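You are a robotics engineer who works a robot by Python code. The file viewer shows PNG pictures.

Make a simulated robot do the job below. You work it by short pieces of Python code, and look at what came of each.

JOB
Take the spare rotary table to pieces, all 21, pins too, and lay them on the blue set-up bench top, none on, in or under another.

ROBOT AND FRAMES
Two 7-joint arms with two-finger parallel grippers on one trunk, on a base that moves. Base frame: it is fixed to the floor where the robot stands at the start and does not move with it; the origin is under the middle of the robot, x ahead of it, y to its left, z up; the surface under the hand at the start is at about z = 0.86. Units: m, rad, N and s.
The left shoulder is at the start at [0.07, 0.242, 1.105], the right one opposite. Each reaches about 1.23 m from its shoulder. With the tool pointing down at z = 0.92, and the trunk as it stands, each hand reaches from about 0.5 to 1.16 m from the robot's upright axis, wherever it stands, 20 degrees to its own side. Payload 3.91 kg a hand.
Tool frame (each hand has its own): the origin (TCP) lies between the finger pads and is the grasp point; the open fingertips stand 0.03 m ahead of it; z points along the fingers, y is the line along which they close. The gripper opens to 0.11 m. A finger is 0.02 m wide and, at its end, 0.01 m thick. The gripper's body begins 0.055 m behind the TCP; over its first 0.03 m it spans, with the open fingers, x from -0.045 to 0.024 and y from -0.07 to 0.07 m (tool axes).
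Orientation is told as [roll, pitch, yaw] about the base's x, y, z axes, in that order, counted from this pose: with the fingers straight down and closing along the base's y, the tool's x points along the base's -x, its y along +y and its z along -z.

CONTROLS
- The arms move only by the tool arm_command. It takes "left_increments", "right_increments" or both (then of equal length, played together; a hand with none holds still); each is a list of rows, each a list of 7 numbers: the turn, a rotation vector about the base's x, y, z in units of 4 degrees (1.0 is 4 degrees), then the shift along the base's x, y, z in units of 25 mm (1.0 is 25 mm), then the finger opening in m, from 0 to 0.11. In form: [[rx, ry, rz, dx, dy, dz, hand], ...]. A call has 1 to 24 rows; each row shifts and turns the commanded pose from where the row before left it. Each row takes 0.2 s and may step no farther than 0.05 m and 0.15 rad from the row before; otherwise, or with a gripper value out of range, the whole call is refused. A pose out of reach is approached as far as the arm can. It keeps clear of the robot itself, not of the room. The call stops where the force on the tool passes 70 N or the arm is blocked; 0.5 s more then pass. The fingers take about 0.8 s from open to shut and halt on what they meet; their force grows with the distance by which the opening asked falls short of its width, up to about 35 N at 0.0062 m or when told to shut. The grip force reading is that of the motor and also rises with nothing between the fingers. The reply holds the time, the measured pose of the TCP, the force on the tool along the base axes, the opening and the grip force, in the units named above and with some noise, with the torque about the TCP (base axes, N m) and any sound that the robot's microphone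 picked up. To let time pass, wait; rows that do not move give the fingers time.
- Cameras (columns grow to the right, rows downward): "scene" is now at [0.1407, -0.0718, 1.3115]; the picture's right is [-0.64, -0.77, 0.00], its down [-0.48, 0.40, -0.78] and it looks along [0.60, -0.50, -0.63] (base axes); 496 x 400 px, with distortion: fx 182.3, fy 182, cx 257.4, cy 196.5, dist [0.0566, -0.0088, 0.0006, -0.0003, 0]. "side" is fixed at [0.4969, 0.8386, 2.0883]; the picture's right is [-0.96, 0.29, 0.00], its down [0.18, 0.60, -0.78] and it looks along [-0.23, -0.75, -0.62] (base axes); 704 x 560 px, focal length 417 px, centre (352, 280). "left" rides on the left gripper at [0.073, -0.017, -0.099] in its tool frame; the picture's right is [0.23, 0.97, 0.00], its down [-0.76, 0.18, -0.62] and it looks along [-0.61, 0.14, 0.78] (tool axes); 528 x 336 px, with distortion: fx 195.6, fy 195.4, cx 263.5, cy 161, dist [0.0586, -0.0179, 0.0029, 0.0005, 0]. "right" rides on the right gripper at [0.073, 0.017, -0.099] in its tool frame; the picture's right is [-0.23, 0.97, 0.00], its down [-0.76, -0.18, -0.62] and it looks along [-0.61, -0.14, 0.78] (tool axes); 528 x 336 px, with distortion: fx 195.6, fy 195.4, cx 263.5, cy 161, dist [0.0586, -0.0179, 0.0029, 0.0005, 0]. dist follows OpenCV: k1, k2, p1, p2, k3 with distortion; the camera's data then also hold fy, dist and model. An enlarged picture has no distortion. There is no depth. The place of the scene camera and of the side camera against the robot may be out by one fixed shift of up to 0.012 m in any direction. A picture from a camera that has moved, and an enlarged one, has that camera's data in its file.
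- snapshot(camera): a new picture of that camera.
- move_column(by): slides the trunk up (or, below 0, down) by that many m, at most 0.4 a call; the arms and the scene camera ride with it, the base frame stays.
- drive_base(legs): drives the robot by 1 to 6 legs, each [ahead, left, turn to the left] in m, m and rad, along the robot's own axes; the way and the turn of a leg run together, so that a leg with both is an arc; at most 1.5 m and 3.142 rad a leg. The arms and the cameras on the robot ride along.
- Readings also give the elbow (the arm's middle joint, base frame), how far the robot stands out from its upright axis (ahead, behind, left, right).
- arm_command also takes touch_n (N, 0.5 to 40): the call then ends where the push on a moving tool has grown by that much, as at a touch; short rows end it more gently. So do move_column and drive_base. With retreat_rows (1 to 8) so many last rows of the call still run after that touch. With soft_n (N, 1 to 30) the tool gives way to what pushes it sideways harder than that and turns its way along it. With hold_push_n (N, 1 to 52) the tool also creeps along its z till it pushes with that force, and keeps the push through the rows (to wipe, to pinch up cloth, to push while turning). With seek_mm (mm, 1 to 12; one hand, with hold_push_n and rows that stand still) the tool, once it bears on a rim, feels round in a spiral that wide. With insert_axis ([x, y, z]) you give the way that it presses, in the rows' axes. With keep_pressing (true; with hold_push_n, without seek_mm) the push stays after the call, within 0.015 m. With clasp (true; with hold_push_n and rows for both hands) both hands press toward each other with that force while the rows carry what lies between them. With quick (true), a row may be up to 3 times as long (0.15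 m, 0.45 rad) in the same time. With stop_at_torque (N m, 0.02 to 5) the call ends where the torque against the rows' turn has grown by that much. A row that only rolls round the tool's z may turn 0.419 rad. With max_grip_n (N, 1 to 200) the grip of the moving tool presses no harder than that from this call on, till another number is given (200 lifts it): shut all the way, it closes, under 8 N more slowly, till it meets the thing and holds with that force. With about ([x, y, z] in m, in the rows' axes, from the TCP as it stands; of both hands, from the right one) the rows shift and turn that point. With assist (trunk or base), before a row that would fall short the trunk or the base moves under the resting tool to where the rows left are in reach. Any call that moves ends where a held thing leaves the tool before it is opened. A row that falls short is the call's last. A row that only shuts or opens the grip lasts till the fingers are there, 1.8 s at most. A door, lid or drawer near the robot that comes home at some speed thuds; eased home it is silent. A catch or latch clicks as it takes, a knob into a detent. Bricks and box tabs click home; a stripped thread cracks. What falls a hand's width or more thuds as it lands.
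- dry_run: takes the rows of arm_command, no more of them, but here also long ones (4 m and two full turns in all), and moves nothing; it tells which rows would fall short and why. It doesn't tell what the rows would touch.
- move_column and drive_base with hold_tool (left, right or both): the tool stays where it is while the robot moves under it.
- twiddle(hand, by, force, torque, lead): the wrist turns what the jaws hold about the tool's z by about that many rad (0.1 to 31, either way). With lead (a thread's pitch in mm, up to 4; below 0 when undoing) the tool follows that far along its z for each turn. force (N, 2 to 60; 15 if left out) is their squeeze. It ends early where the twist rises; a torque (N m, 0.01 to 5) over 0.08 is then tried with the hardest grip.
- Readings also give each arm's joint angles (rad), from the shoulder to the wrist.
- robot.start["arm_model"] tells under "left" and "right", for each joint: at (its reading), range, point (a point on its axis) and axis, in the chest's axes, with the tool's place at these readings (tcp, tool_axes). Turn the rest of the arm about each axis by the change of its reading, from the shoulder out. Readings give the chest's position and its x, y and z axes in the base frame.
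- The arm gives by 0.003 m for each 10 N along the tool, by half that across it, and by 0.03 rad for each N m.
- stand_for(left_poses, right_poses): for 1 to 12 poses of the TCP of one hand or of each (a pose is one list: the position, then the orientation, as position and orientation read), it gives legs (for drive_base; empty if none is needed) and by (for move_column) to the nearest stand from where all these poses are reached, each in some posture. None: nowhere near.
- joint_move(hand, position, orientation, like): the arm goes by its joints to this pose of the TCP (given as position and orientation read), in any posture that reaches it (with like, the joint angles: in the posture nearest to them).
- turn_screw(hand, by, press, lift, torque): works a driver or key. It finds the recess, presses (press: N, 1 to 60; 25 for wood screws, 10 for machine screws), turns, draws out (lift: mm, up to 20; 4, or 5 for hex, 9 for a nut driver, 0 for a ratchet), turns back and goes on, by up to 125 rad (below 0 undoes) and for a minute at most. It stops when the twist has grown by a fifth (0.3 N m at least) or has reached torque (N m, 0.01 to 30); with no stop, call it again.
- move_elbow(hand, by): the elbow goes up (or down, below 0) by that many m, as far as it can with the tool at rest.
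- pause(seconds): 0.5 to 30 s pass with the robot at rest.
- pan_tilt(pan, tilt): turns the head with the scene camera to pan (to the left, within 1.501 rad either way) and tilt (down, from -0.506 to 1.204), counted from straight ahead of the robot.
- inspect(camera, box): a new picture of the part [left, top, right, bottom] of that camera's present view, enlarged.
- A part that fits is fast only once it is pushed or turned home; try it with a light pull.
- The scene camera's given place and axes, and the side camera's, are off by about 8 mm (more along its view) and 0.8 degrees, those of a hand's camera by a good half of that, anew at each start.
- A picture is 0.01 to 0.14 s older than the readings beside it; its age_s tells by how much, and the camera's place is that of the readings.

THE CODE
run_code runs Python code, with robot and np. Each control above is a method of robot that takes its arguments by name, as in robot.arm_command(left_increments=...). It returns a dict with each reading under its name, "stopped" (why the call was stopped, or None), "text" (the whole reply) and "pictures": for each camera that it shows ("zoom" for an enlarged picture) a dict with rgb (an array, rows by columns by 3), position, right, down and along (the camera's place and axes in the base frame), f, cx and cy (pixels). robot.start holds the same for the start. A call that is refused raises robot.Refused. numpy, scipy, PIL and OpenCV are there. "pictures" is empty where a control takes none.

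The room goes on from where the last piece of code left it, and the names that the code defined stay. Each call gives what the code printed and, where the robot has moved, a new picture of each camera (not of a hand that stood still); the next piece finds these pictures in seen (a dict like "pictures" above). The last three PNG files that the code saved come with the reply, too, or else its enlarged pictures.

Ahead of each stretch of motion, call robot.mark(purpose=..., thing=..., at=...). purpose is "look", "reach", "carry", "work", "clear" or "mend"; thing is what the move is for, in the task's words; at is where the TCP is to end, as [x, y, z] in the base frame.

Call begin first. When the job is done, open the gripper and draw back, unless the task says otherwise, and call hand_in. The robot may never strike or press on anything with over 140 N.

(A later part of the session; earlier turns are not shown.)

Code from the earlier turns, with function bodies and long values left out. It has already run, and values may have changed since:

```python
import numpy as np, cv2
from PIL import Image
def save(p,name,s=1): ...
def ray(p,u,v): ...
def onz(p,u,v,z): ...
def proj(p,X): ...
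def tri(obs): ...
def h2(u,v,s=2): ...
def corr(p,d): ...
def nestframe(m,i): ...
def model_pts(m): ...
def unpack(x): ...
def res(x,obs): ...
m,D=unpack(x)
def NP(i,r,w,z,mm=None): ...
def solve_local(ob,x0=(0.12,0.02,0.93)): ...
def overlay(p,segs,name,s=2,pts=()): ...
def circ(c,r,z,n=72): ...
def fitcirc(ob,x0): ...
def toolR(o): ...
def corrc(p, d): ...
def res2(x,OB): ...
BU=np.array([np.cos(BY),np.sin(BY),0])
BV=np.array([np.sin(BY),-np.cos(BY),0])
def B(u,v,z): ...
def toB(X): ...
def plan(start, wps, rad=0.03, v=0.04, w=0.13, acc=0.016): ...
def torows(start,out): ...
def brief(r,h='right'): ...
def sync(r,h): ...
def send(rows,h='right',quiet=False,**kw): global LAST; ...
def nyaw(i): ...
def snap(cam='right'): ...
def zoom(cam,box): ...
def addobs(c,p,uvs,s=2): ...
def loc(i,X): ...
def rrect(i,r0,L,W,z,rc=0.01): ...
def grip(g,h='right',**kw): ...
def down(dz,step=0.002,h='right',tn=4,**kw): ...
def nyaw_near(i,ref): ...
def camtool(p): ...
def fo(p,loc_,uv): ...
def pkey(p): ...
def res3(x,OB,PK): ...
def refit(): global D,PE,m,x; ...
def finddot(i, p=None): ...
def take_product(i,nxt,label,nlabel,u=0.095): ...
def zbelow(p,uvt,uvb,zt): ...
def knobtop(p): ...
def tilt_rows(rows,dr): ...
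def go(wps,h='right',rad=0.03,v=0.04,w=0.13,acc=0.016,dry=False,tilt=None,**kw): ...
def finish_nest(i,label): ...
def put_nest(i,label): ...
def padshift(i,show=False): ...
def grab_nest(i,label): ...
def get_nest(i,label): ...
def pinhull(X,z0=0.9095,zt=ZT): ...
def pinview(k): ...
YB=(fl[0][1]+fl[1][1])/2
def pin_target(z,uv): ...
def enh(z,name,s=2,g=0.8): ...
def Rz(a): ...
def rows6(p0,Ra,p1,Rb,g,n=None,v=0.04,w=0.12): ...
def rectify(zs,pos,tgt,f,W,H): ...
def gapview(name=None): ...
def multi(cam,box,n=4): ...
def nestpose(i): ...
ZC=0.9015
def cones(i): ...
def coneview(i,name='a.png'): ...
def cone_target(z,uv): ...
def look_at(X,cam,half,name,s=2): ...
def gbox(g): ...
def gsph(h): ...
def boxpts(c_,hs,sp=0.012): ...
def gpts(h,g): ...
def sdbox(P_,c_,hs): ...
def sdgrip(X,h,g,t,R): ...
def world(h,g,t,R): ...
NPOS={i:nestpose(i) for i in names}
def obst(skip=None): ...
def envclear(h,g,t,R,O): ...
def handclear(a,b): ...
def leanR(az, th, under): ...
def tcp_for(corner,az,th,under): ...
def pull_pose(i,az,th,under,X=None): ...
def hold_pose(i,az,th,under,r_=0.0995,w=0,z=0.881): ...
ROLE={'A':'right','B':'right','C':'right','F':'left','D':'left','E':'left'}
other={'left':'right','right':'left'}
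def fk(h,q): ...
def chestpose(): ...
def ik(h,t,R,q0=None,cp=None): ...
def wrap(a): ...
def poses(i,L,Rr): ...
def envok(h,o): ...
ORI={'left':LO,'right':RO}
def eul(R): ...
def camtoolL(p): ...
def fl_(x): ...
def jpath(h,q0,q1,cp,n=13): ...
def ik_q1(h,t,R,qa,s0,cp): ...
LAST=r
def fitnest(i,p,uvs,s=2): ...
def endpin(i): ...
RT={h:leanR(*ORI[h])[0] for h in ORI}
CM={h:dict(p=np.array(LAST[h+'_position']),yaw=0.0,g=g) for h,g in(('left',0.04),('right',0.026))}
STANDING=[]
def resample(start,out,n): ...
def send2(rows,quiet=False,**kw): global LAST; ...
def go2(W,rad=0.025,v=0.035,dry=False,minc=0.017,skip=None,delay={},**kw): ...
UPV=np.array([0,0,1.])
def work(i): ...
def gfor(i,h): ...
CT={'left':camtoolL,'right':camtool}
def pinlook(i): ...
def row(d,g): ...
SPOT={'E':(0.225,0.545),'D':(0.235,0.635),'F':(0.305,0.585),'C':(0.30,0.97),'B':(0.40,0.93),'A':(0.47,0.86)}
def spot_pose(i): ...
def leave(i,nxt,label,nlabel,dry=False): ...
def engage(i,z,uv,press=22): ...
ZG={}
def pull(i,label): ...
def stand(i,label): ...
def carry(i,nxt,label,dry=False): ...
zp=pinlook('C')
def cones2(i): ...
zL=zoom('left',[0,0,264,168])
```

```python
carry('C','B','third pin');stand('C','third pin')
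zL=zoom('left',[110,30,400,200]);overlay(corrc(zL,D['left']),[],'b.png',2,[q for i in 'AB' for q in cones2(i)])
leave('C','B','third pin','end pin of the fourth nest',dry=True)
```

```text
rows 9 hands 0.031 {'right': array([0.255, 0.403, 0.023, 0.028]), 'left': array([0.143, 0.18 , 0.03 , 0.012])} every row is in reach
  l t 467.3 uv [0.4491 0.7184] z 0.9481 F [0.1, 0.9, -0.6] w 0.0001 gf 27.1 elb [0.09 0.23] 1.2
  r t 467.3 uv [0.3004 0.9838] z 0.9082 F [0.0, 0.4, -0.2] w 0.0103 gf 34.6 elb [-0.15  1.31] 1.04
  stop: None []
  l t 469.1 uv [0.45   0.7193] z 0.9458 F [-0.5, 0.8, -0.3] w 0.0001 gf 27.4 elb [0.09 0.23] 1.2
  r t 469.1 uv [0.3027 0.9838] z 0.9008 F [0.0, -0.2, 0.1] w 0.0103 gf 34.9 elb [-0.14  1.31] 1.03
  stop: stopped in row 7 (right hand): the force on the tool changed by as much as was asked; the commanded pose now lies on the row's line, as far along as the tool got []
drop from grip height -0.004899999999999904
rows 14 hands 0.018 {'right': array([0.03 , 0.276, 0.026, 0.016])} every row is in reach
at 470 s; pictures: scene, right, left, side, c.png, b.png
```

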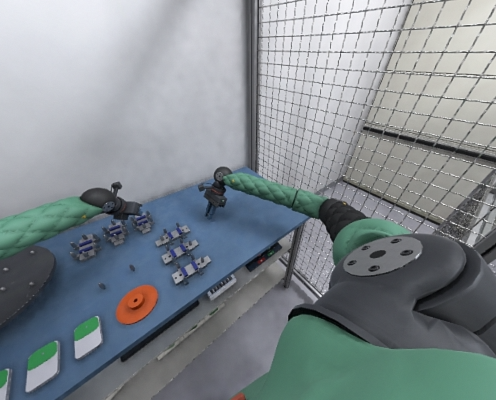

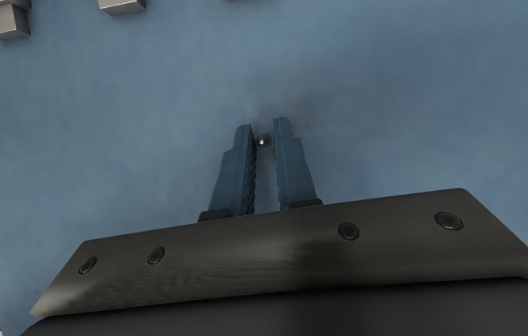

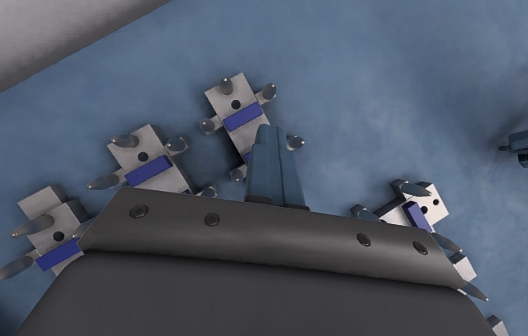

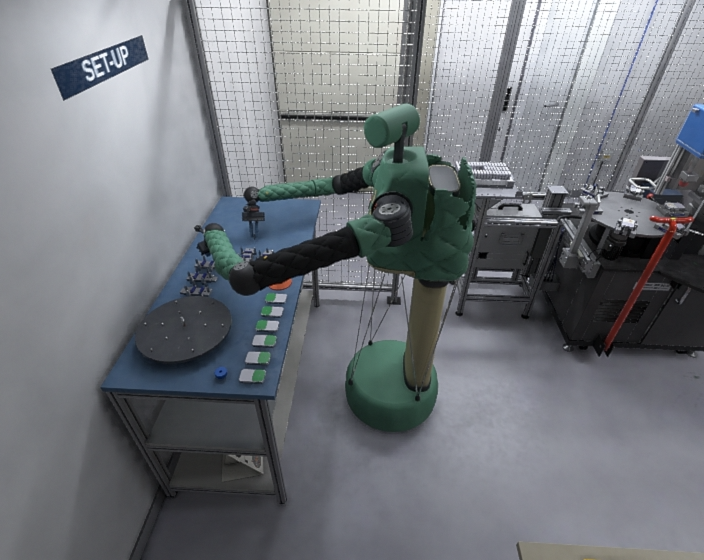

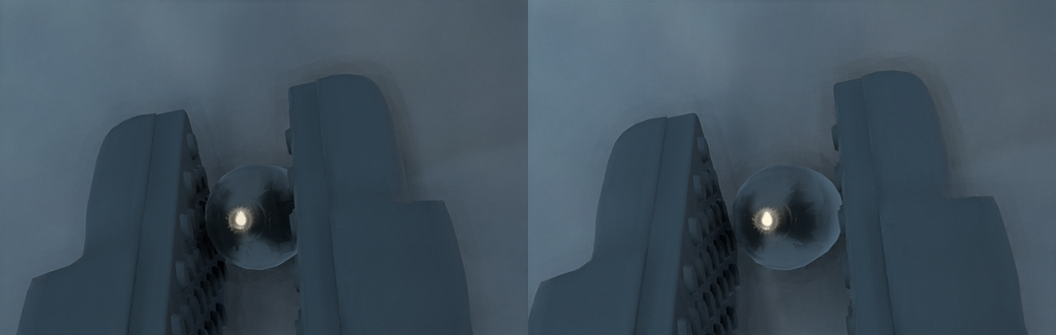

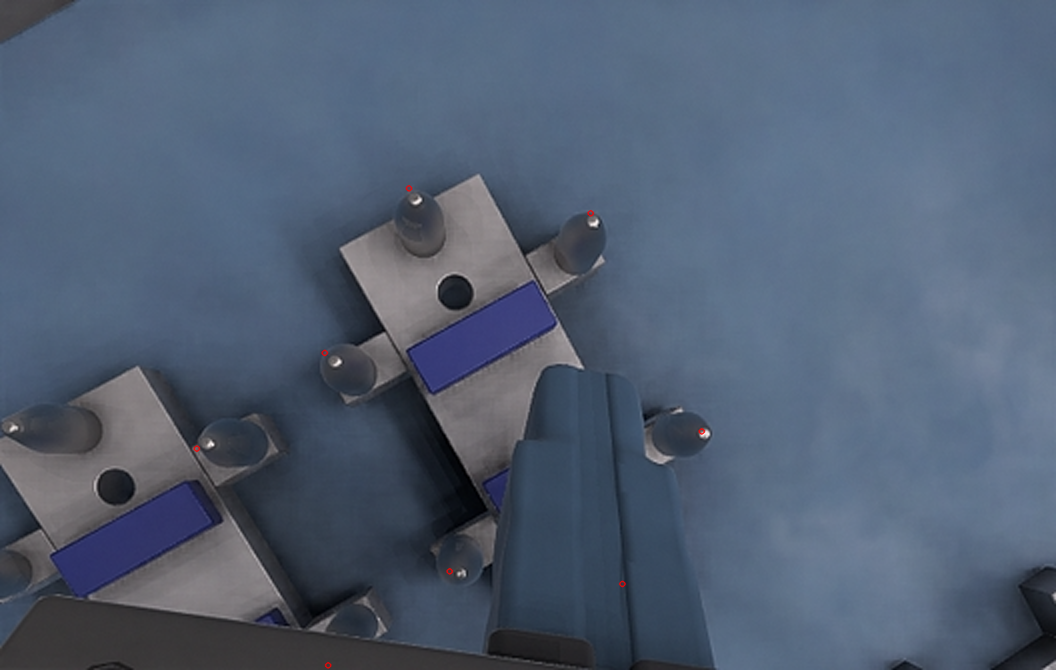

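```python
Z=corrc(zL,D['left']);fitnest('B',Z,[(415,200),(593,222),(334,361),(704,433),(460,573)])
d_=onz(Z,*h2(208,444),ZC)-min(cones2('A'),key=lambda q:np.linalg.norm(q-onz(Z,*h2(208,444),ZC)));print(d_)
NPOS['A']=(NPOS['A'][0]+d_*[1,1,0],)+NPOS['A'][1:]
def leave(i,nxt,label,nlabel,dry=False,side=0.05):
    hp=ROLE[i];p=CM[hp]['p'];out_=BV*(side if hp=='right' else -side)
    if not dry: r=send2({hp:[row([0,0,0],0.024)]},quiet=True)
    w=work(nxt)[hp]+0.038*UPV;g=gfor(nxt,hp)
    robot.mark(purpose='reach',thing=nlabel,at=list(map(float,work(nxt)[ROLE[nxt]])))
    r=go2({hp:[(np.r_[p[:2],0.944],0.024),(np.r_[p[:2],0.966],0.024),(np.r_[(w+out_)[:2],0.964],g),(w,g)]},rad=[0.005,0.011,0.03],dry=dry)
    if not dry: STANDING.append(B(*SPOT[i],0))
    return r
leave('C','B','third pin','end pin of the fourth nest')
zp=pinlook('B');look_at(endpin('B')+[0,0,0.07],'scene',60,'b.png')
```

```text
B moved [-2.1027  0.1414] 0.8 res 0.0011
[-0.0014 -0.0022  0.    ]
rows 14 hands 0.023 {'right': array([0.032, 0.276, 0.026, 0.016])} every row is in reach
  l t 474.2 uv [0.4516 0.7179] z 0.9484 F [0.5, -0.7, -0.2] w 0.0001 gf 27.1 elb [0.09 0.23] 1.2
  r t 474.2 uv [0.5222 0.7349] z 0.9457 F [-0.2, -0.2, -0.1] w 0.0242 gf 0.1 elb [0.07 1.05] 1.07
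  stop: None []
cmd-cam [ 1.5581 -1.9111 -1.1761]
at 474 s; pictures: scene, right, side, a.png, b.png
```

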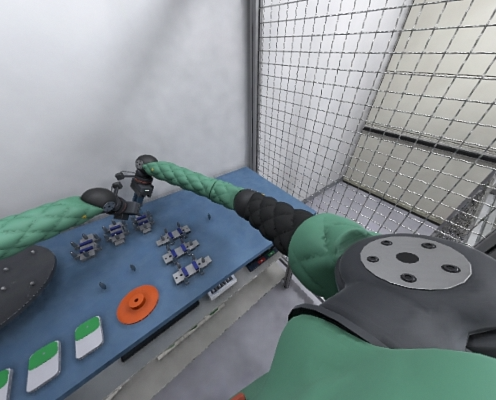

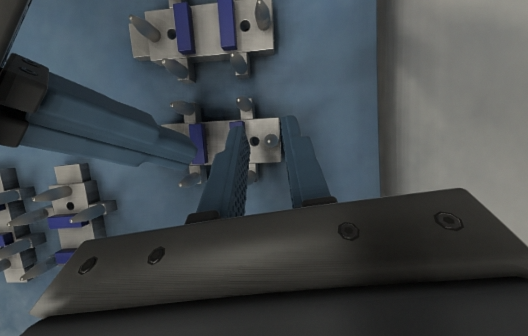

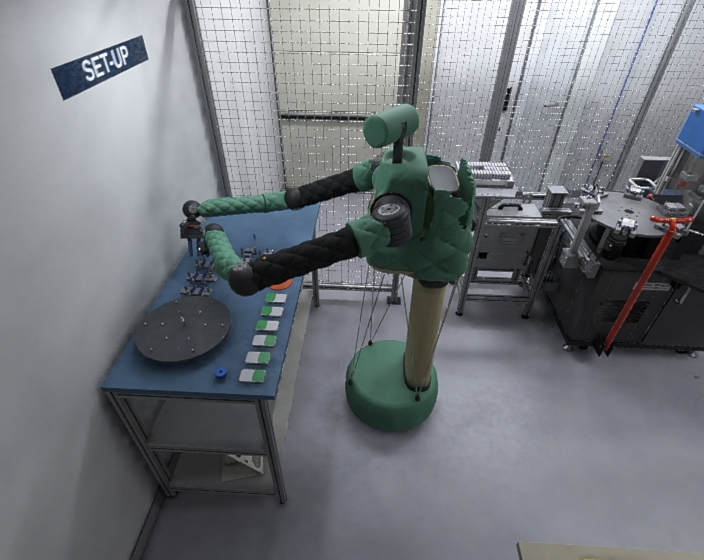

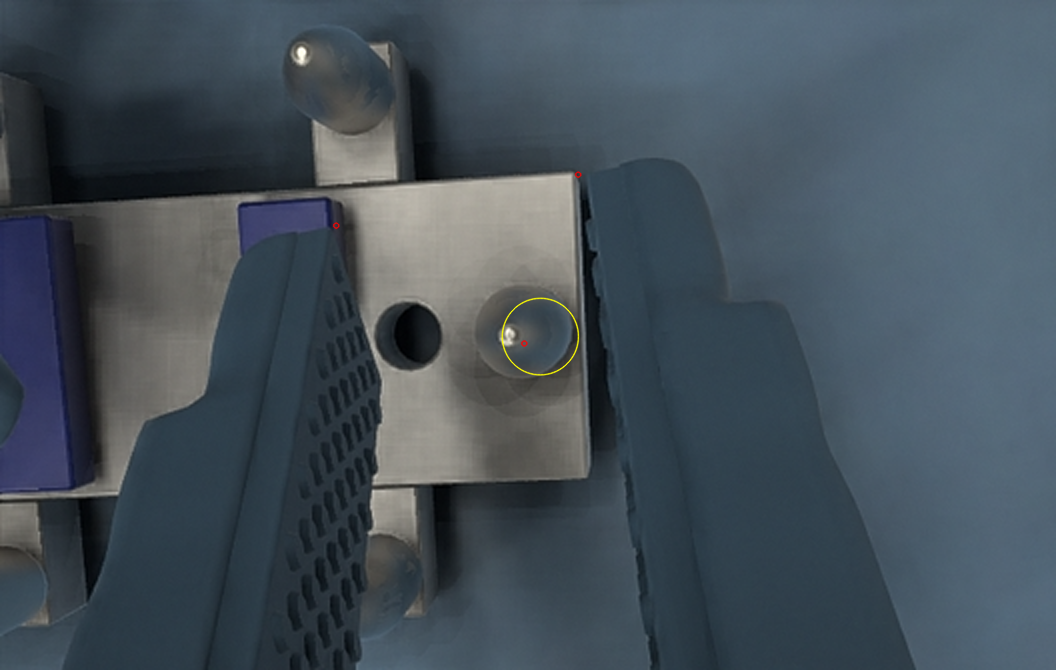

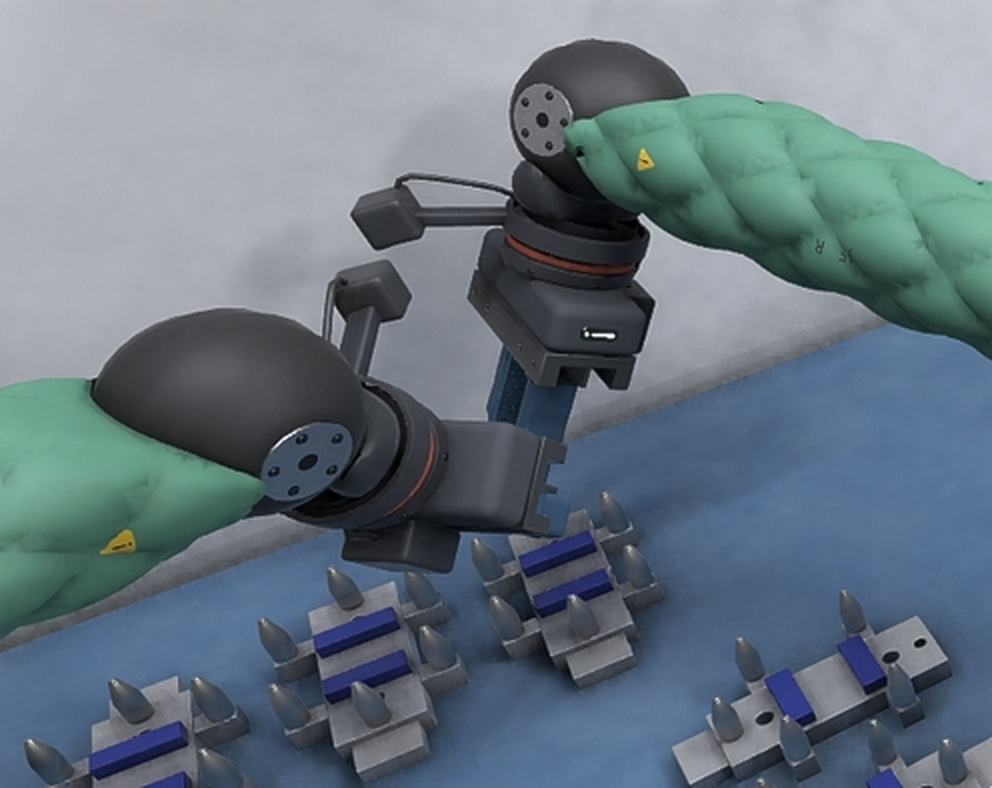

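```python
def engage(i,z,uv,press=22,go_=0.021):
    hp=ROLE[i];hh=other[hp];X=onz(corrc(z,D[hp]),*h2(*uv),ZC);tt,R=CT[hp](z)
    tp=pull_pose(i,*ORI[hp],X=X)[0]+(CM[hp]['p']-tt)*[1,1,0.7]-R[:,1]*{'left':-0.0003,'right':YB}[hp]
    th=hold_pose(i,*ORI[hh])[0]+(CM[hh]['p']-CT[hh](snap(hh))[0])*[1,1,0.7]+0.5*np.r_[(X-endpin(i))[:2],0]
    print('pin seen off by',(X-endpin(i))*1000)
    r=go2({hp:[(np.r_[tp[:2],tp[2]+0.028],go_),(tp,go_)],hh:[(th+0.02*UPV,0.0),(th+0.004*UPV,0.0)]},rad=0.006,v=0.012,skip=(i,0));assert not r['stopped']
    assert np.linalg.norm(r[hp+'_force'])<6 and np.linalg.norm(r[hh+'_force'])<10
    r=send2({hp:[row([0,0,0],0.0)]},max_grip_n=200,quiet=True);assert 0.009<r[hp+'_gripper_width']<0.012
    robot.mark(purpose='work',thing='nest, held down for its end pin',at=list(map(float,th)))
    r=send2({hh:[row([0,0,-0.0037],0.0)]*3+[row([0,0,0],0.0)]*2})
    f=r[hh+'_mean force'][2]
    if f<press-8: r=send2({hh:[row([0,0,-(press-f)/3500],0.0)]+[row([0,0,0],0.0)]*2})
    assert 12<r[hh+'_mean force'][2]<45
    return r
engage('B',zp,(510,335));pull('B','end pin of the fourth nest')
zR=zoom('right',[100,0,364,168]);overlay(corrc(zR,D['right']),[],'a.png',2,[q for i in 'AB' for q in cones2(i)])
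SPOT['B']=(0.41,0.92);SPOT['A']=(0.48,0.85)
carry('B','A','fourth pin',dry=True)
```

```text
pin seen off by [-1.0478  1.5213  0.    ]
rows 4 hands 0.025 {'right': array([0.032, 0.276, 0.02 , 0.007]), 'left': array([0.146, 0.166, 0.032, 0.009])} every row is in reach
  l t 476.0 uv [0.4448 0.7178] z 0.9146 F [0.8, -0.3, -0.3] w 0.0001 gf 27.7 elb [0.09 0.23] 1.18
  r t 476.0 uv [0.5216 0.7363] z 0.9062 F [0.8, 0.7, -1.2] w 0.0214 gf 0.0 elb [0.07 1.04] 1.06
  stop: None []
  l t 477.9 uv [0.4457 0.7175] z 0.9119 F [0.3, 1.31, 16.04] w 0.0001 gf 27.8 elb [0.09 0.23] 1.18
  r t 477.9 uv [0.5237 0.7354] z 0.9064 F [2.03, -0.98, 0.18] w 0.0105 gf 34.7 elb [0.07 1.04] 1.06
  stop: None []
  l t 480.1 uv [0.4457 0.7175] z 0.9119 F [-0.4, 1.5, 16.9] w 0.0001 gf 27.1 elb [0.09 0.23] 1.18
  r t 480.1 uv [0.5217 0.7368] z 0.9295 F [0.6, 0.6, -0.5] w 0.0105 gf 35.0 elb [0.07 1.05] 1.06
  stop: None ['heard: pop']
rows 11 hands 0.031 {'right': array([0.032, 0.277, 0.023, 0.029]), 'left': array([0.144, 0.094, 0.027, 0.007])} every row is in reach
at 480 s; pictures: scene, right, left, side, a.png
```

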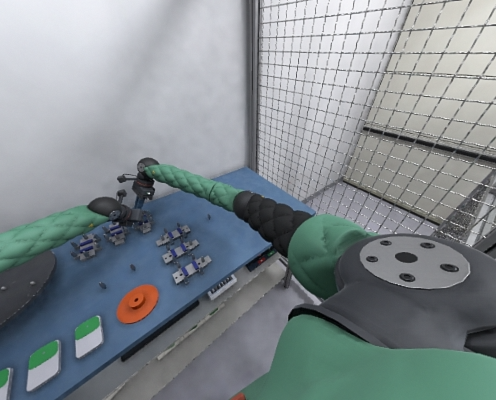

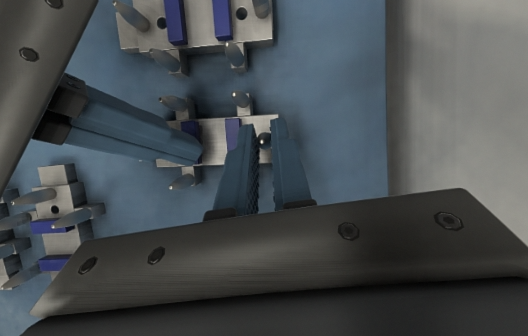

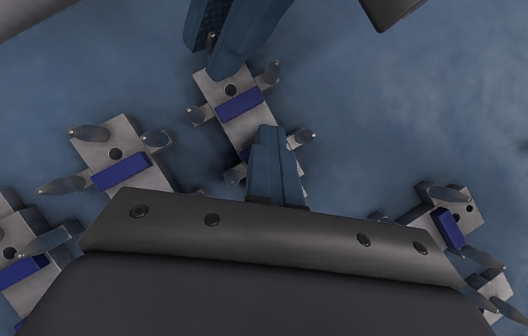

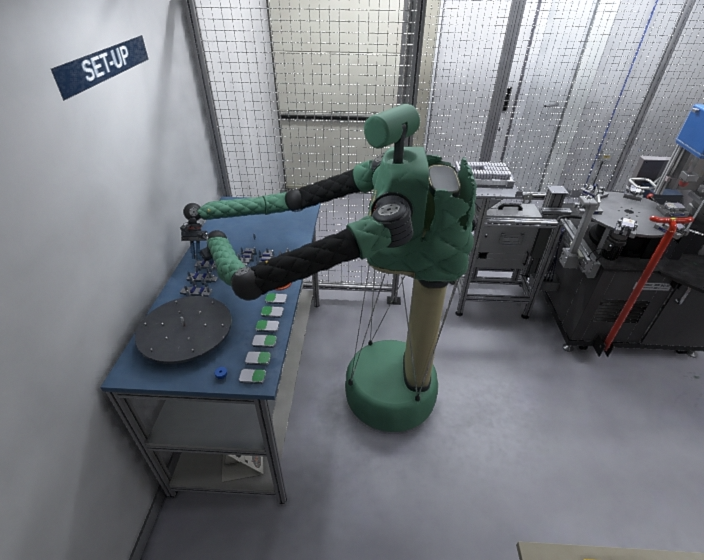

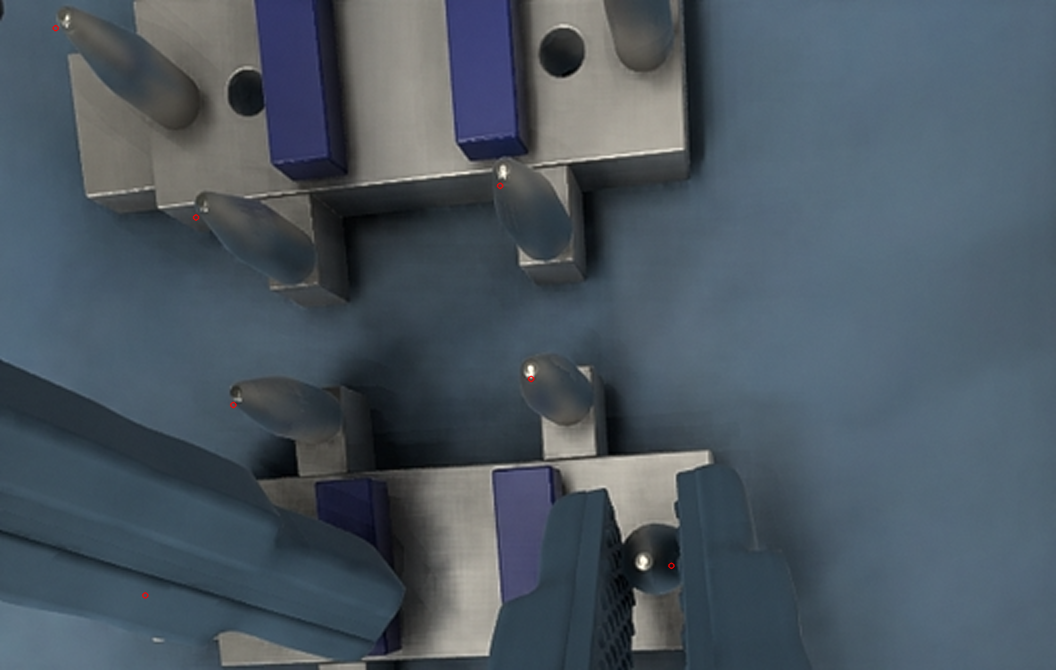

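```python
carry('B','A','fourth pin');stand('B','fourth pin')
leave('B','A','fourth pin','end pin of the fifth nest')
zp=pinlook('A');look_at(endpin('A')+[0,0,0.03]-0.05*BU,'scene',75,'b.png')
```

```text
rows 11 hands 0.031 {'right': array([0.032, 0.277, 0.023, 0.029]), 'left': array([0.144, 0.094, 0.027, 0.007])} every row is in reach
  l t 483.5 uv [0.449  0.6163] z 0.9492 F [0.5, -0.2, 0.2] w 0.0001 gf 27.3 elb [0.06 0.15] 1.21
  r t 483.5 uv [0.4093 0.9297] z 0.9084 F [-0.2, 1.3, -0.4] w 0.0105 gf 35.2 elb [-0.05  1.22] 1.03
  stop: None []
  l t 485.4 uv [0.4491 0.6166] z 0.9489 F [0.7, 0.0, 0.0] w 0.0001 gf 27.4 elb [0.06 0.15] 1.21
  r t 485.4 uv [0.41   0.9302] z 0.903 F [0.0, 0.3, -0.7] w 0.0105 gf 35.3 elb [-0.05  1.22] 1.03
  stop: stopped in row 7 (right hand): the force on the tool changed by as much as was asked; the commanded pose now lies on the row's line, as far along as the tool got []
drop from grip height -0.0033999999999999586
rows 13 hands 0.025 {'right': array([0.031, 0.18 , 0.028, 0.016])} every row is in reach
  l t 491.1 uv [0.4489 0.6157] z 0.9491 F [0.4, -0.2, -1.2] w 0.0001 gf 27.5 elb [0.06 0.15] 1.2
  r t 491.1 uv [0.5221 0.6386] z 0.9445 F [0.8, 0.7, -0.7] w 0.0242 gf 0.0 elb [0.09 0.99] 1.07
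  stop: None []
cmd-cam [ 2.7469 -0.3991  0.8011]
at 491 s; pictures: scene, right, left, side, c.png, a.png, b.png
```

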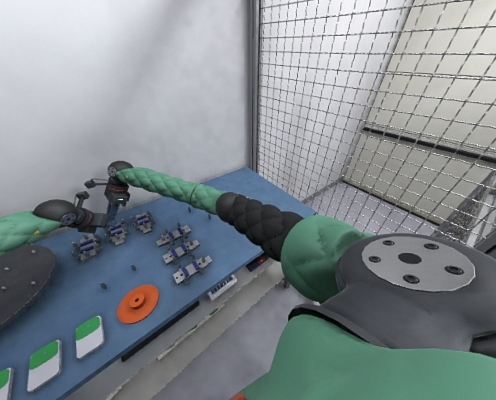

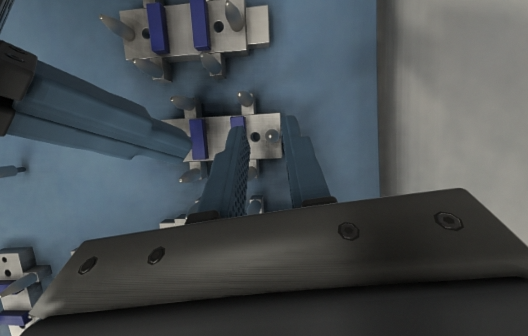

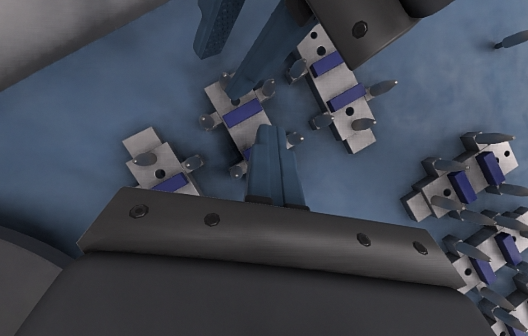

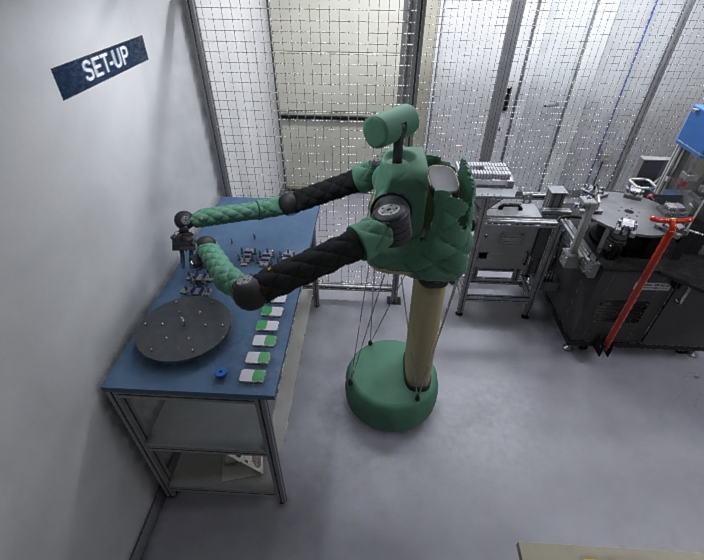

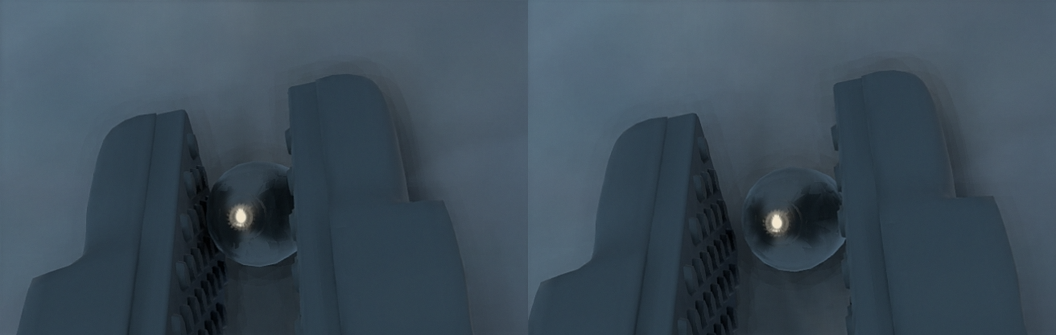

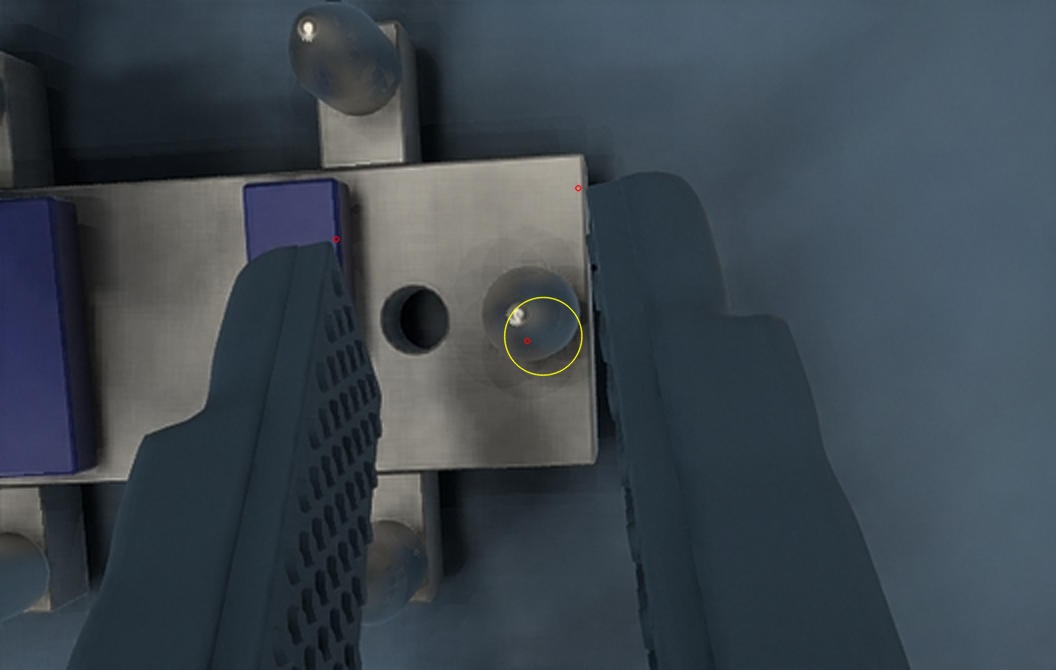

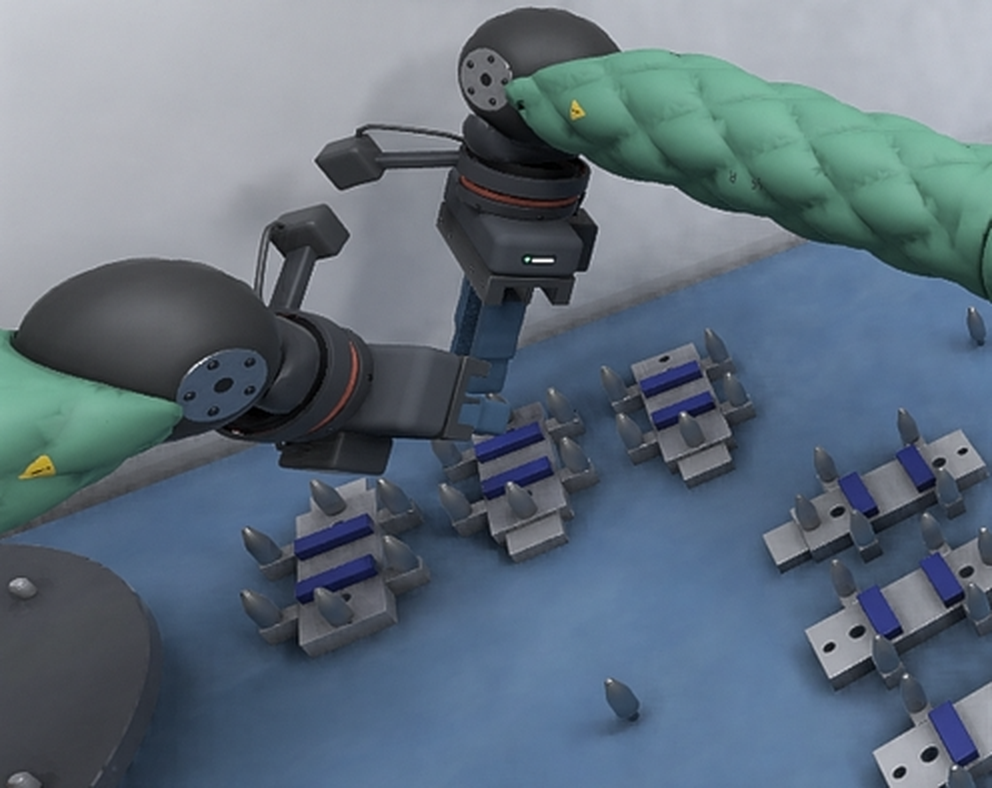

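```python
engage('A',zp,(516,315)); pull('A','end pin of the fifth nest')
carry('A','F','fifth pin',dry=True)
```

```text
pin seen off by [0.123  3.1262 0.    ]
rows 4 hands 0.025 {'right': array([0.029, 0.176, 0.021, 0.011]), 'left': array([0.144, 0.077, 0.031, 0.011])} every row is in reach
  l t 493.1 uv [0.4481 0.6179] z 0.9157 F [1.2, 0.5, -0.3] w 0.0001 gf 27.4 elb [0.06 0.16] 1.19
  r t 493.1 uv [0.5266 0.6339] z 0.9065 F [-0.1, -0.2, 0.5] w 0.0216 gf 0.0 elb [0.08 0.97] 1.07
  stop: None []
  l t 494.8 uv [0.4489 0.6188] z 0.9128 F [-2.08, 0.51, 16.09] w 0.0001 gf 27.4 elb [0.06 0.16] 1.19
  r t 494.8 uv [0.5266 0.634 ] z 0.9065 F [2.65, -0.84, -0.08] w 0.0106 gf 34.3 elb [0.08 0.98] 1.07
  stop: None []
  l t 497.0 uv [0.4491 0.6184] z 0.9128 F [-2.7, 2.5, 16.7] w 0.0001 gf 27.0 elb [0.06 0.16] 1.19
  r t 497.0 uv [0.5252 0.6336] z 0.9316 F [0.4, -0.2, -0.3] w 0.0106 gf 34.8 elb [0.09 0.98] 1.08
  stop: None ['heard: pop']
rows 11 hands 0.033 {'right': array([0.029, 0.179, 0.023, 0.028]), 'left': array([0.145, 0.044, 0.027, 0.008])} every row is in reach
at 497 s; pictures: scene, right, left, side
```

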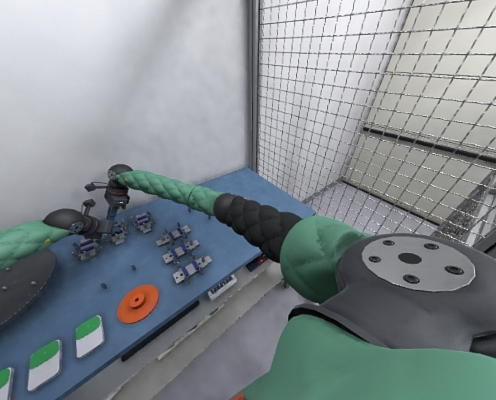

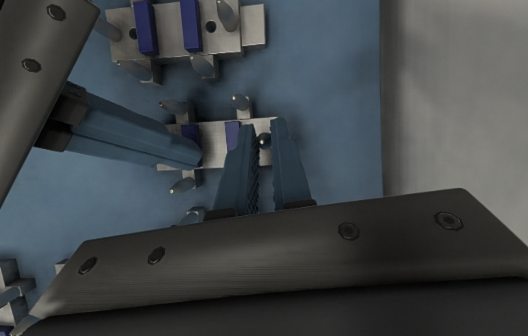

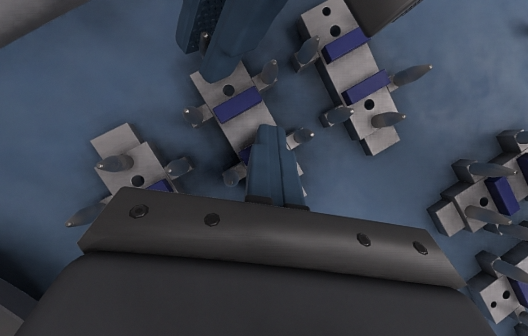

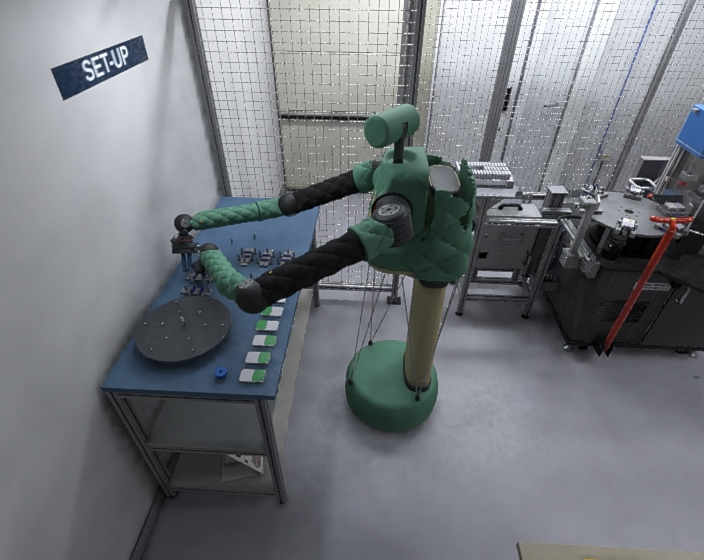

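```python
carry('A','F','fifth pin'); stand('A','fifth pin')
leave('A','F','fifth pin','end pin of the sixth nest',dry=True)
```

```text
rows 11 hands 0.033 {'right': array([0.029, 0.179, 0.023, 0.028]), 'left': array([0.145, 0.044, 0.027, 0.008])} every row is in reach
  l t 500.3 uv [0.3895 0.5126] z 0.9442 F [-0.6, -0.1, -0.4] w 0.0237 gf 0.1 elb [-0.01  0.06] 1.21
  r t 500.3 uv [0.4832 0.8603] z 0.9093 F [0.1, 0.0, -0.2] w 0.0106 gf 34.9 elb [0.02 1.14] 1.05
  stop: None []
  l t 502.2 uv [0.3907 0.5134] z 0.9429 F [0.3, 0.2, -0.1] w 0.0237 gf 0.1 elb [-0.01  0.06] 1.21
  r t 502.2 uv [0.4807 0.8594] z 0.9009 F [-0.1, -0.2, 0.0] w 0.0105 gf 35.2 elb [0.02 1.15] 1.04
  stop: stopped in row 7 (right hand): the force on the tool changed by as much as was asked; the commanded pose now lies on the row's line, as far along as the tool got []
drop from grip height -0.005599999999999938
rows 14 hands 0.029 {'right': array([0.075, 0.066, 0.026, 0.026])} every row is in reach
at 503 s; pictures: scene, right, left, side, c.png
```

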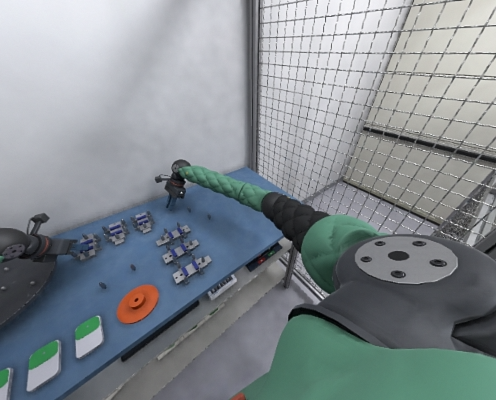

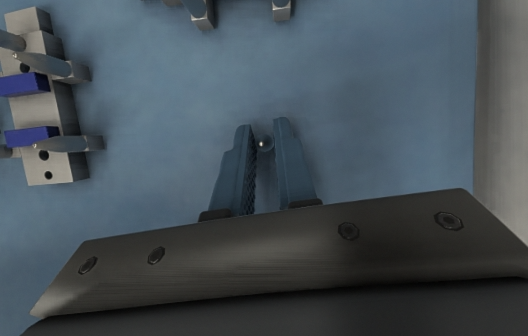

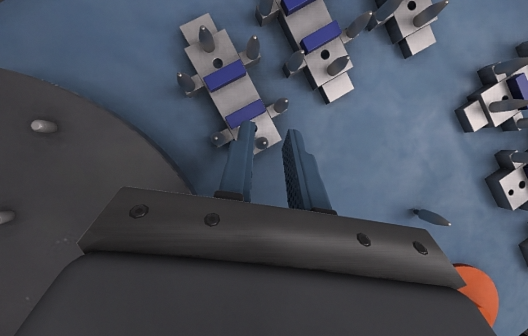

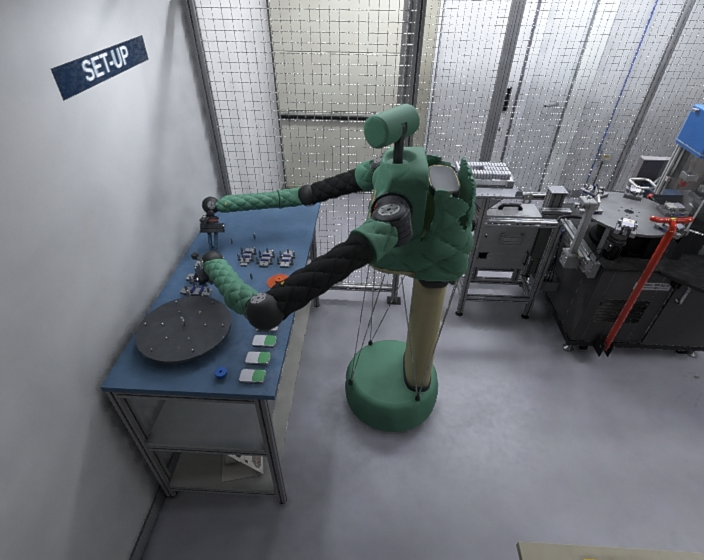

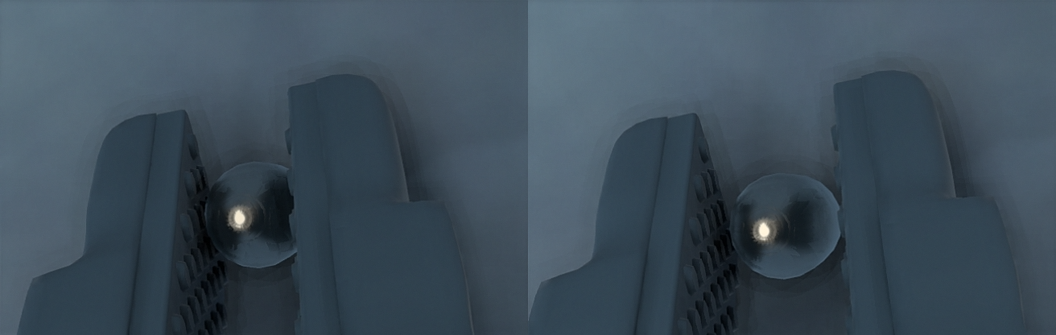

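```python
leave('A','F','fifth pin','end pin of the sixth nest'); zp=pinlook('F')
```

```text
rows 14 hands 0.029 {'right': array([0.075, 0.066, 0.026, 0.026])} every row is in reach
  l t 507.3 uv [0.3904 0.513 ] z 0.9427 F [-0.2, -0.8, -0.3] w 0.0237 gf 0.0 elb [-0.01  0.06] 1.21
  r t 507.3 uv [0.4664 0.5299] z 0.9506 F [0.6, -0.2, 0.2] w 0.0001 gf 27.2 elb [0.09 0.96] 1.06
  stop: None []
cmd-cam [0.1259 0.9401 2.0069]
at 507 s; pictures: scene, right, side, a.png
```

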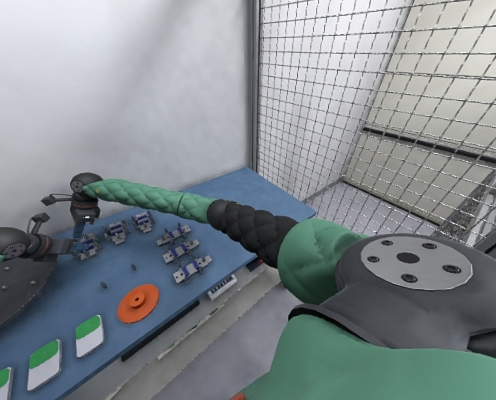

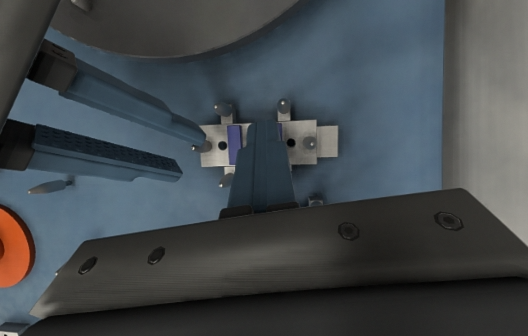

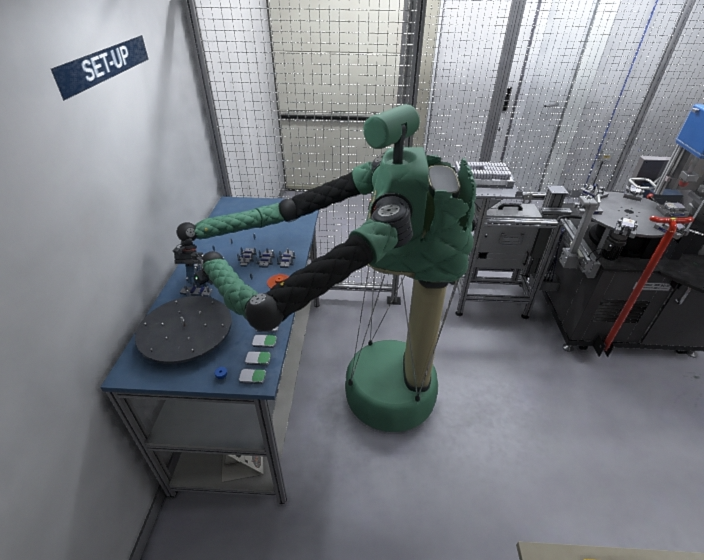

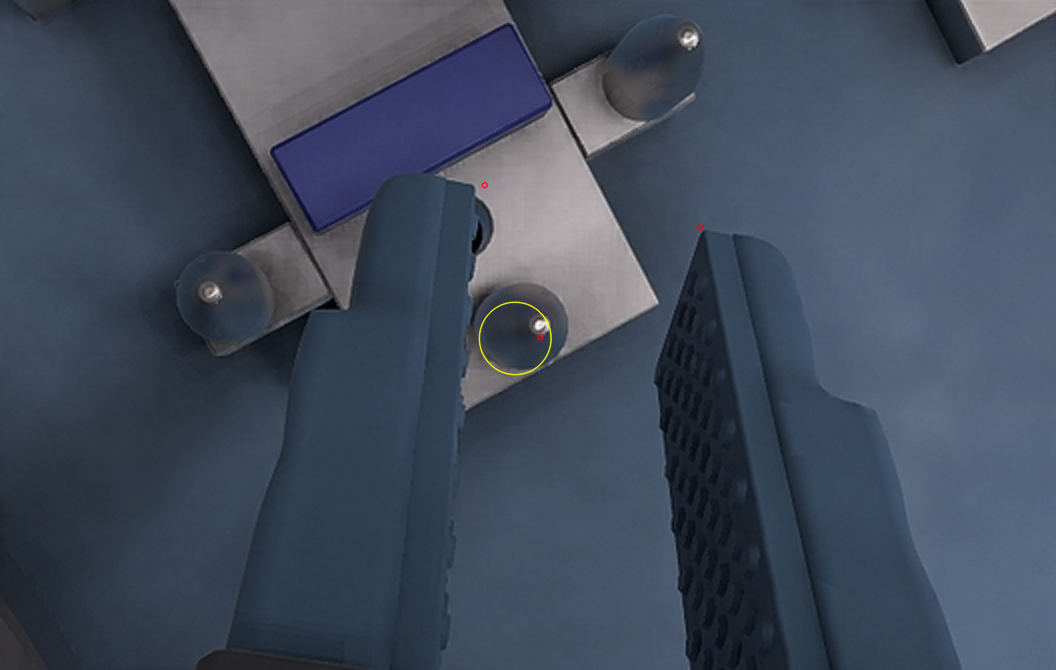

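```python
i='F';hp=ROLE[i];hh=other[hp];X=onz(corrc(zp,D[hp]),*h2(540,325),ZC);tt,R=CT[hp](zp)
tp=pull_pose(i,*ORI[hp],X=X)[0]+(CM[hp]['p']-tt)*[1,1,0.7]-R[:,1]*{'left':-0.0003,'right':YB}[hp]
th=hold_pose(i,*ORI[hh])[0]+(CM[hh]['p']-CT[hh](snap(hh))[0])*[1,1,0.7]+0.5*np.r_[(X-endpin(i))[:2],0]
print((X-endpin(i))*1000,toB(tp),tp[2],toB(th),th[2])
go2({hp:[(np.r_[tp[:2],tp[2]+0.028],0.021),(tp,0.021)],hh:[(th+0.02*UPV,0.0),(th+0.004*UPV,0.0)]},rad=0.006,v=0.012,skip=(i,0),dry=True)
sp=spot_pose('F');print(toB(sp),sp)
```

```text
[ 0.8794 -1.1253  0.    ] [0.3913 0.5114] 0.9069162120532388 [0.472 0.533] 0.9102199214613165
rows 4 hands 0.03 {'left': array([0.201, 0.016, 0.021, 0.01 ]), 'right': array([0.084, 0.066, 0.029, 0.013])} every row is in reach
[0.2961 0.577 ] [ 0.5679 -0.7164  0.9055]
at 507 s; pictures: scene, side
```

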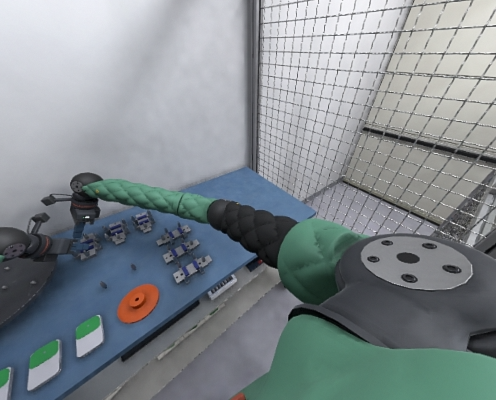

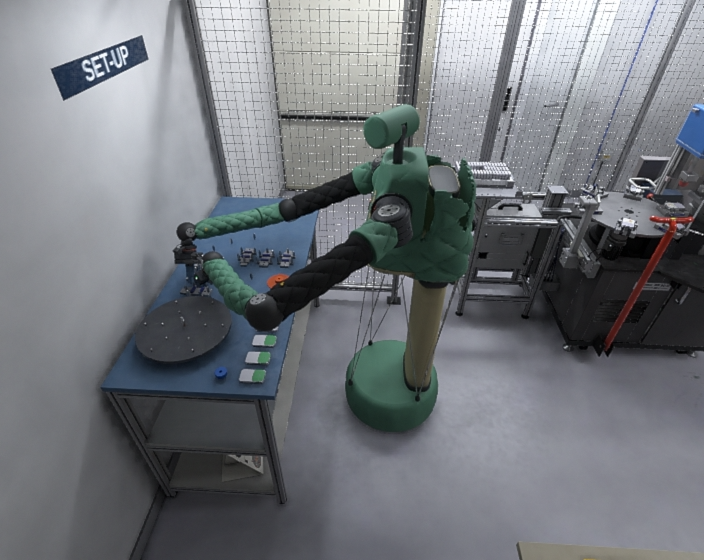

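```python
O=obst(('F',0)); d=sdgrip(O[:,:3],'left',0.024,tp,RT['left'])-O[:,3]
for k in np.argsort(d)[:8]: print(toB(O[k,:3]).round(3),O[k,2].round(3),d[k].round(4))
```

```text
[0.424 0.487] 0.899 0.0099
[0.424 0.487] 0.894 0.0099
[0.424 0.487] 0.887 0.0115
[0.424 0.487] 0.879 0.012
[0.42  0.554] 0.887 0.0189
[0.42  0.554] 0.879 0.0205
[0.42  0.554] 0.894 0.0216
[0.42  0.554] 0.899 0.0247
at 507 s; pictures: none, as the robot has not moved
```

```python
engage('F',zp,(540,325)); pull('F','end pin of the sixth nest')
carry('F',None,'sixth pin',dry=True)
```

```text
pin seen off by [ 0.8794 -1.1253  0.    ]
rows 4 hands 0.03 {'left': array([0.201, 0.016, 0.021, 0.01 ]), 'right': array([0.084, 0.066, 0.029, 0.013])} every row is in reach
  l t 508.8 uv [0.3903 0.5107] z 0.9069 F [0.4, 0.0, -0.2] w 0.0218 gf 0.0 elb [-0.01  0.07] 1.19
  r t 508.8 uv [0.4711 0.5311] z 0.9123 F [0.8, 0.7, -0.6] w 0.0001 gf 27.5 elb [0.08 0.95] 1.05
  stop: None []
  l t 510.4 uv [0.3905 0.5113] z 0.9067 F [1.79, 0.82, 0.84] w 0.0105 gf 35.3 elb [-0.01  0.07] 1.19
  r t 510.4 uv [0.4698 0.5312] z 0.9123 F [0.41, -0.7, 20.07] w 0.0001 gf 27.2 elb [0.08 0.95] 1.05
  stop: None []
  l t 512.6 uv [0.3915 0.5113] z 0.9317 F [-0.2, 0.4, -0.5] w 0.0105 gf 34.9 elb [-0.01  0.06] 1.2
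  r t 512.6 uv [0.4699 0.5314] z 0.9123 F [-1.4, -1.5, 20.4] w 0.0001 gf 26.8 elb [0.08 0.95] 1.05
  stop: None ['heard: pop']
rows 8 hands 0.023 {'left': array([0.201, 0.05 , 0.023, 0.027]), 'right': array([0.084, 0.067, 0.022, 0.011])} every row is in reach
at 513 s; pictures: scene, right, left, side
```

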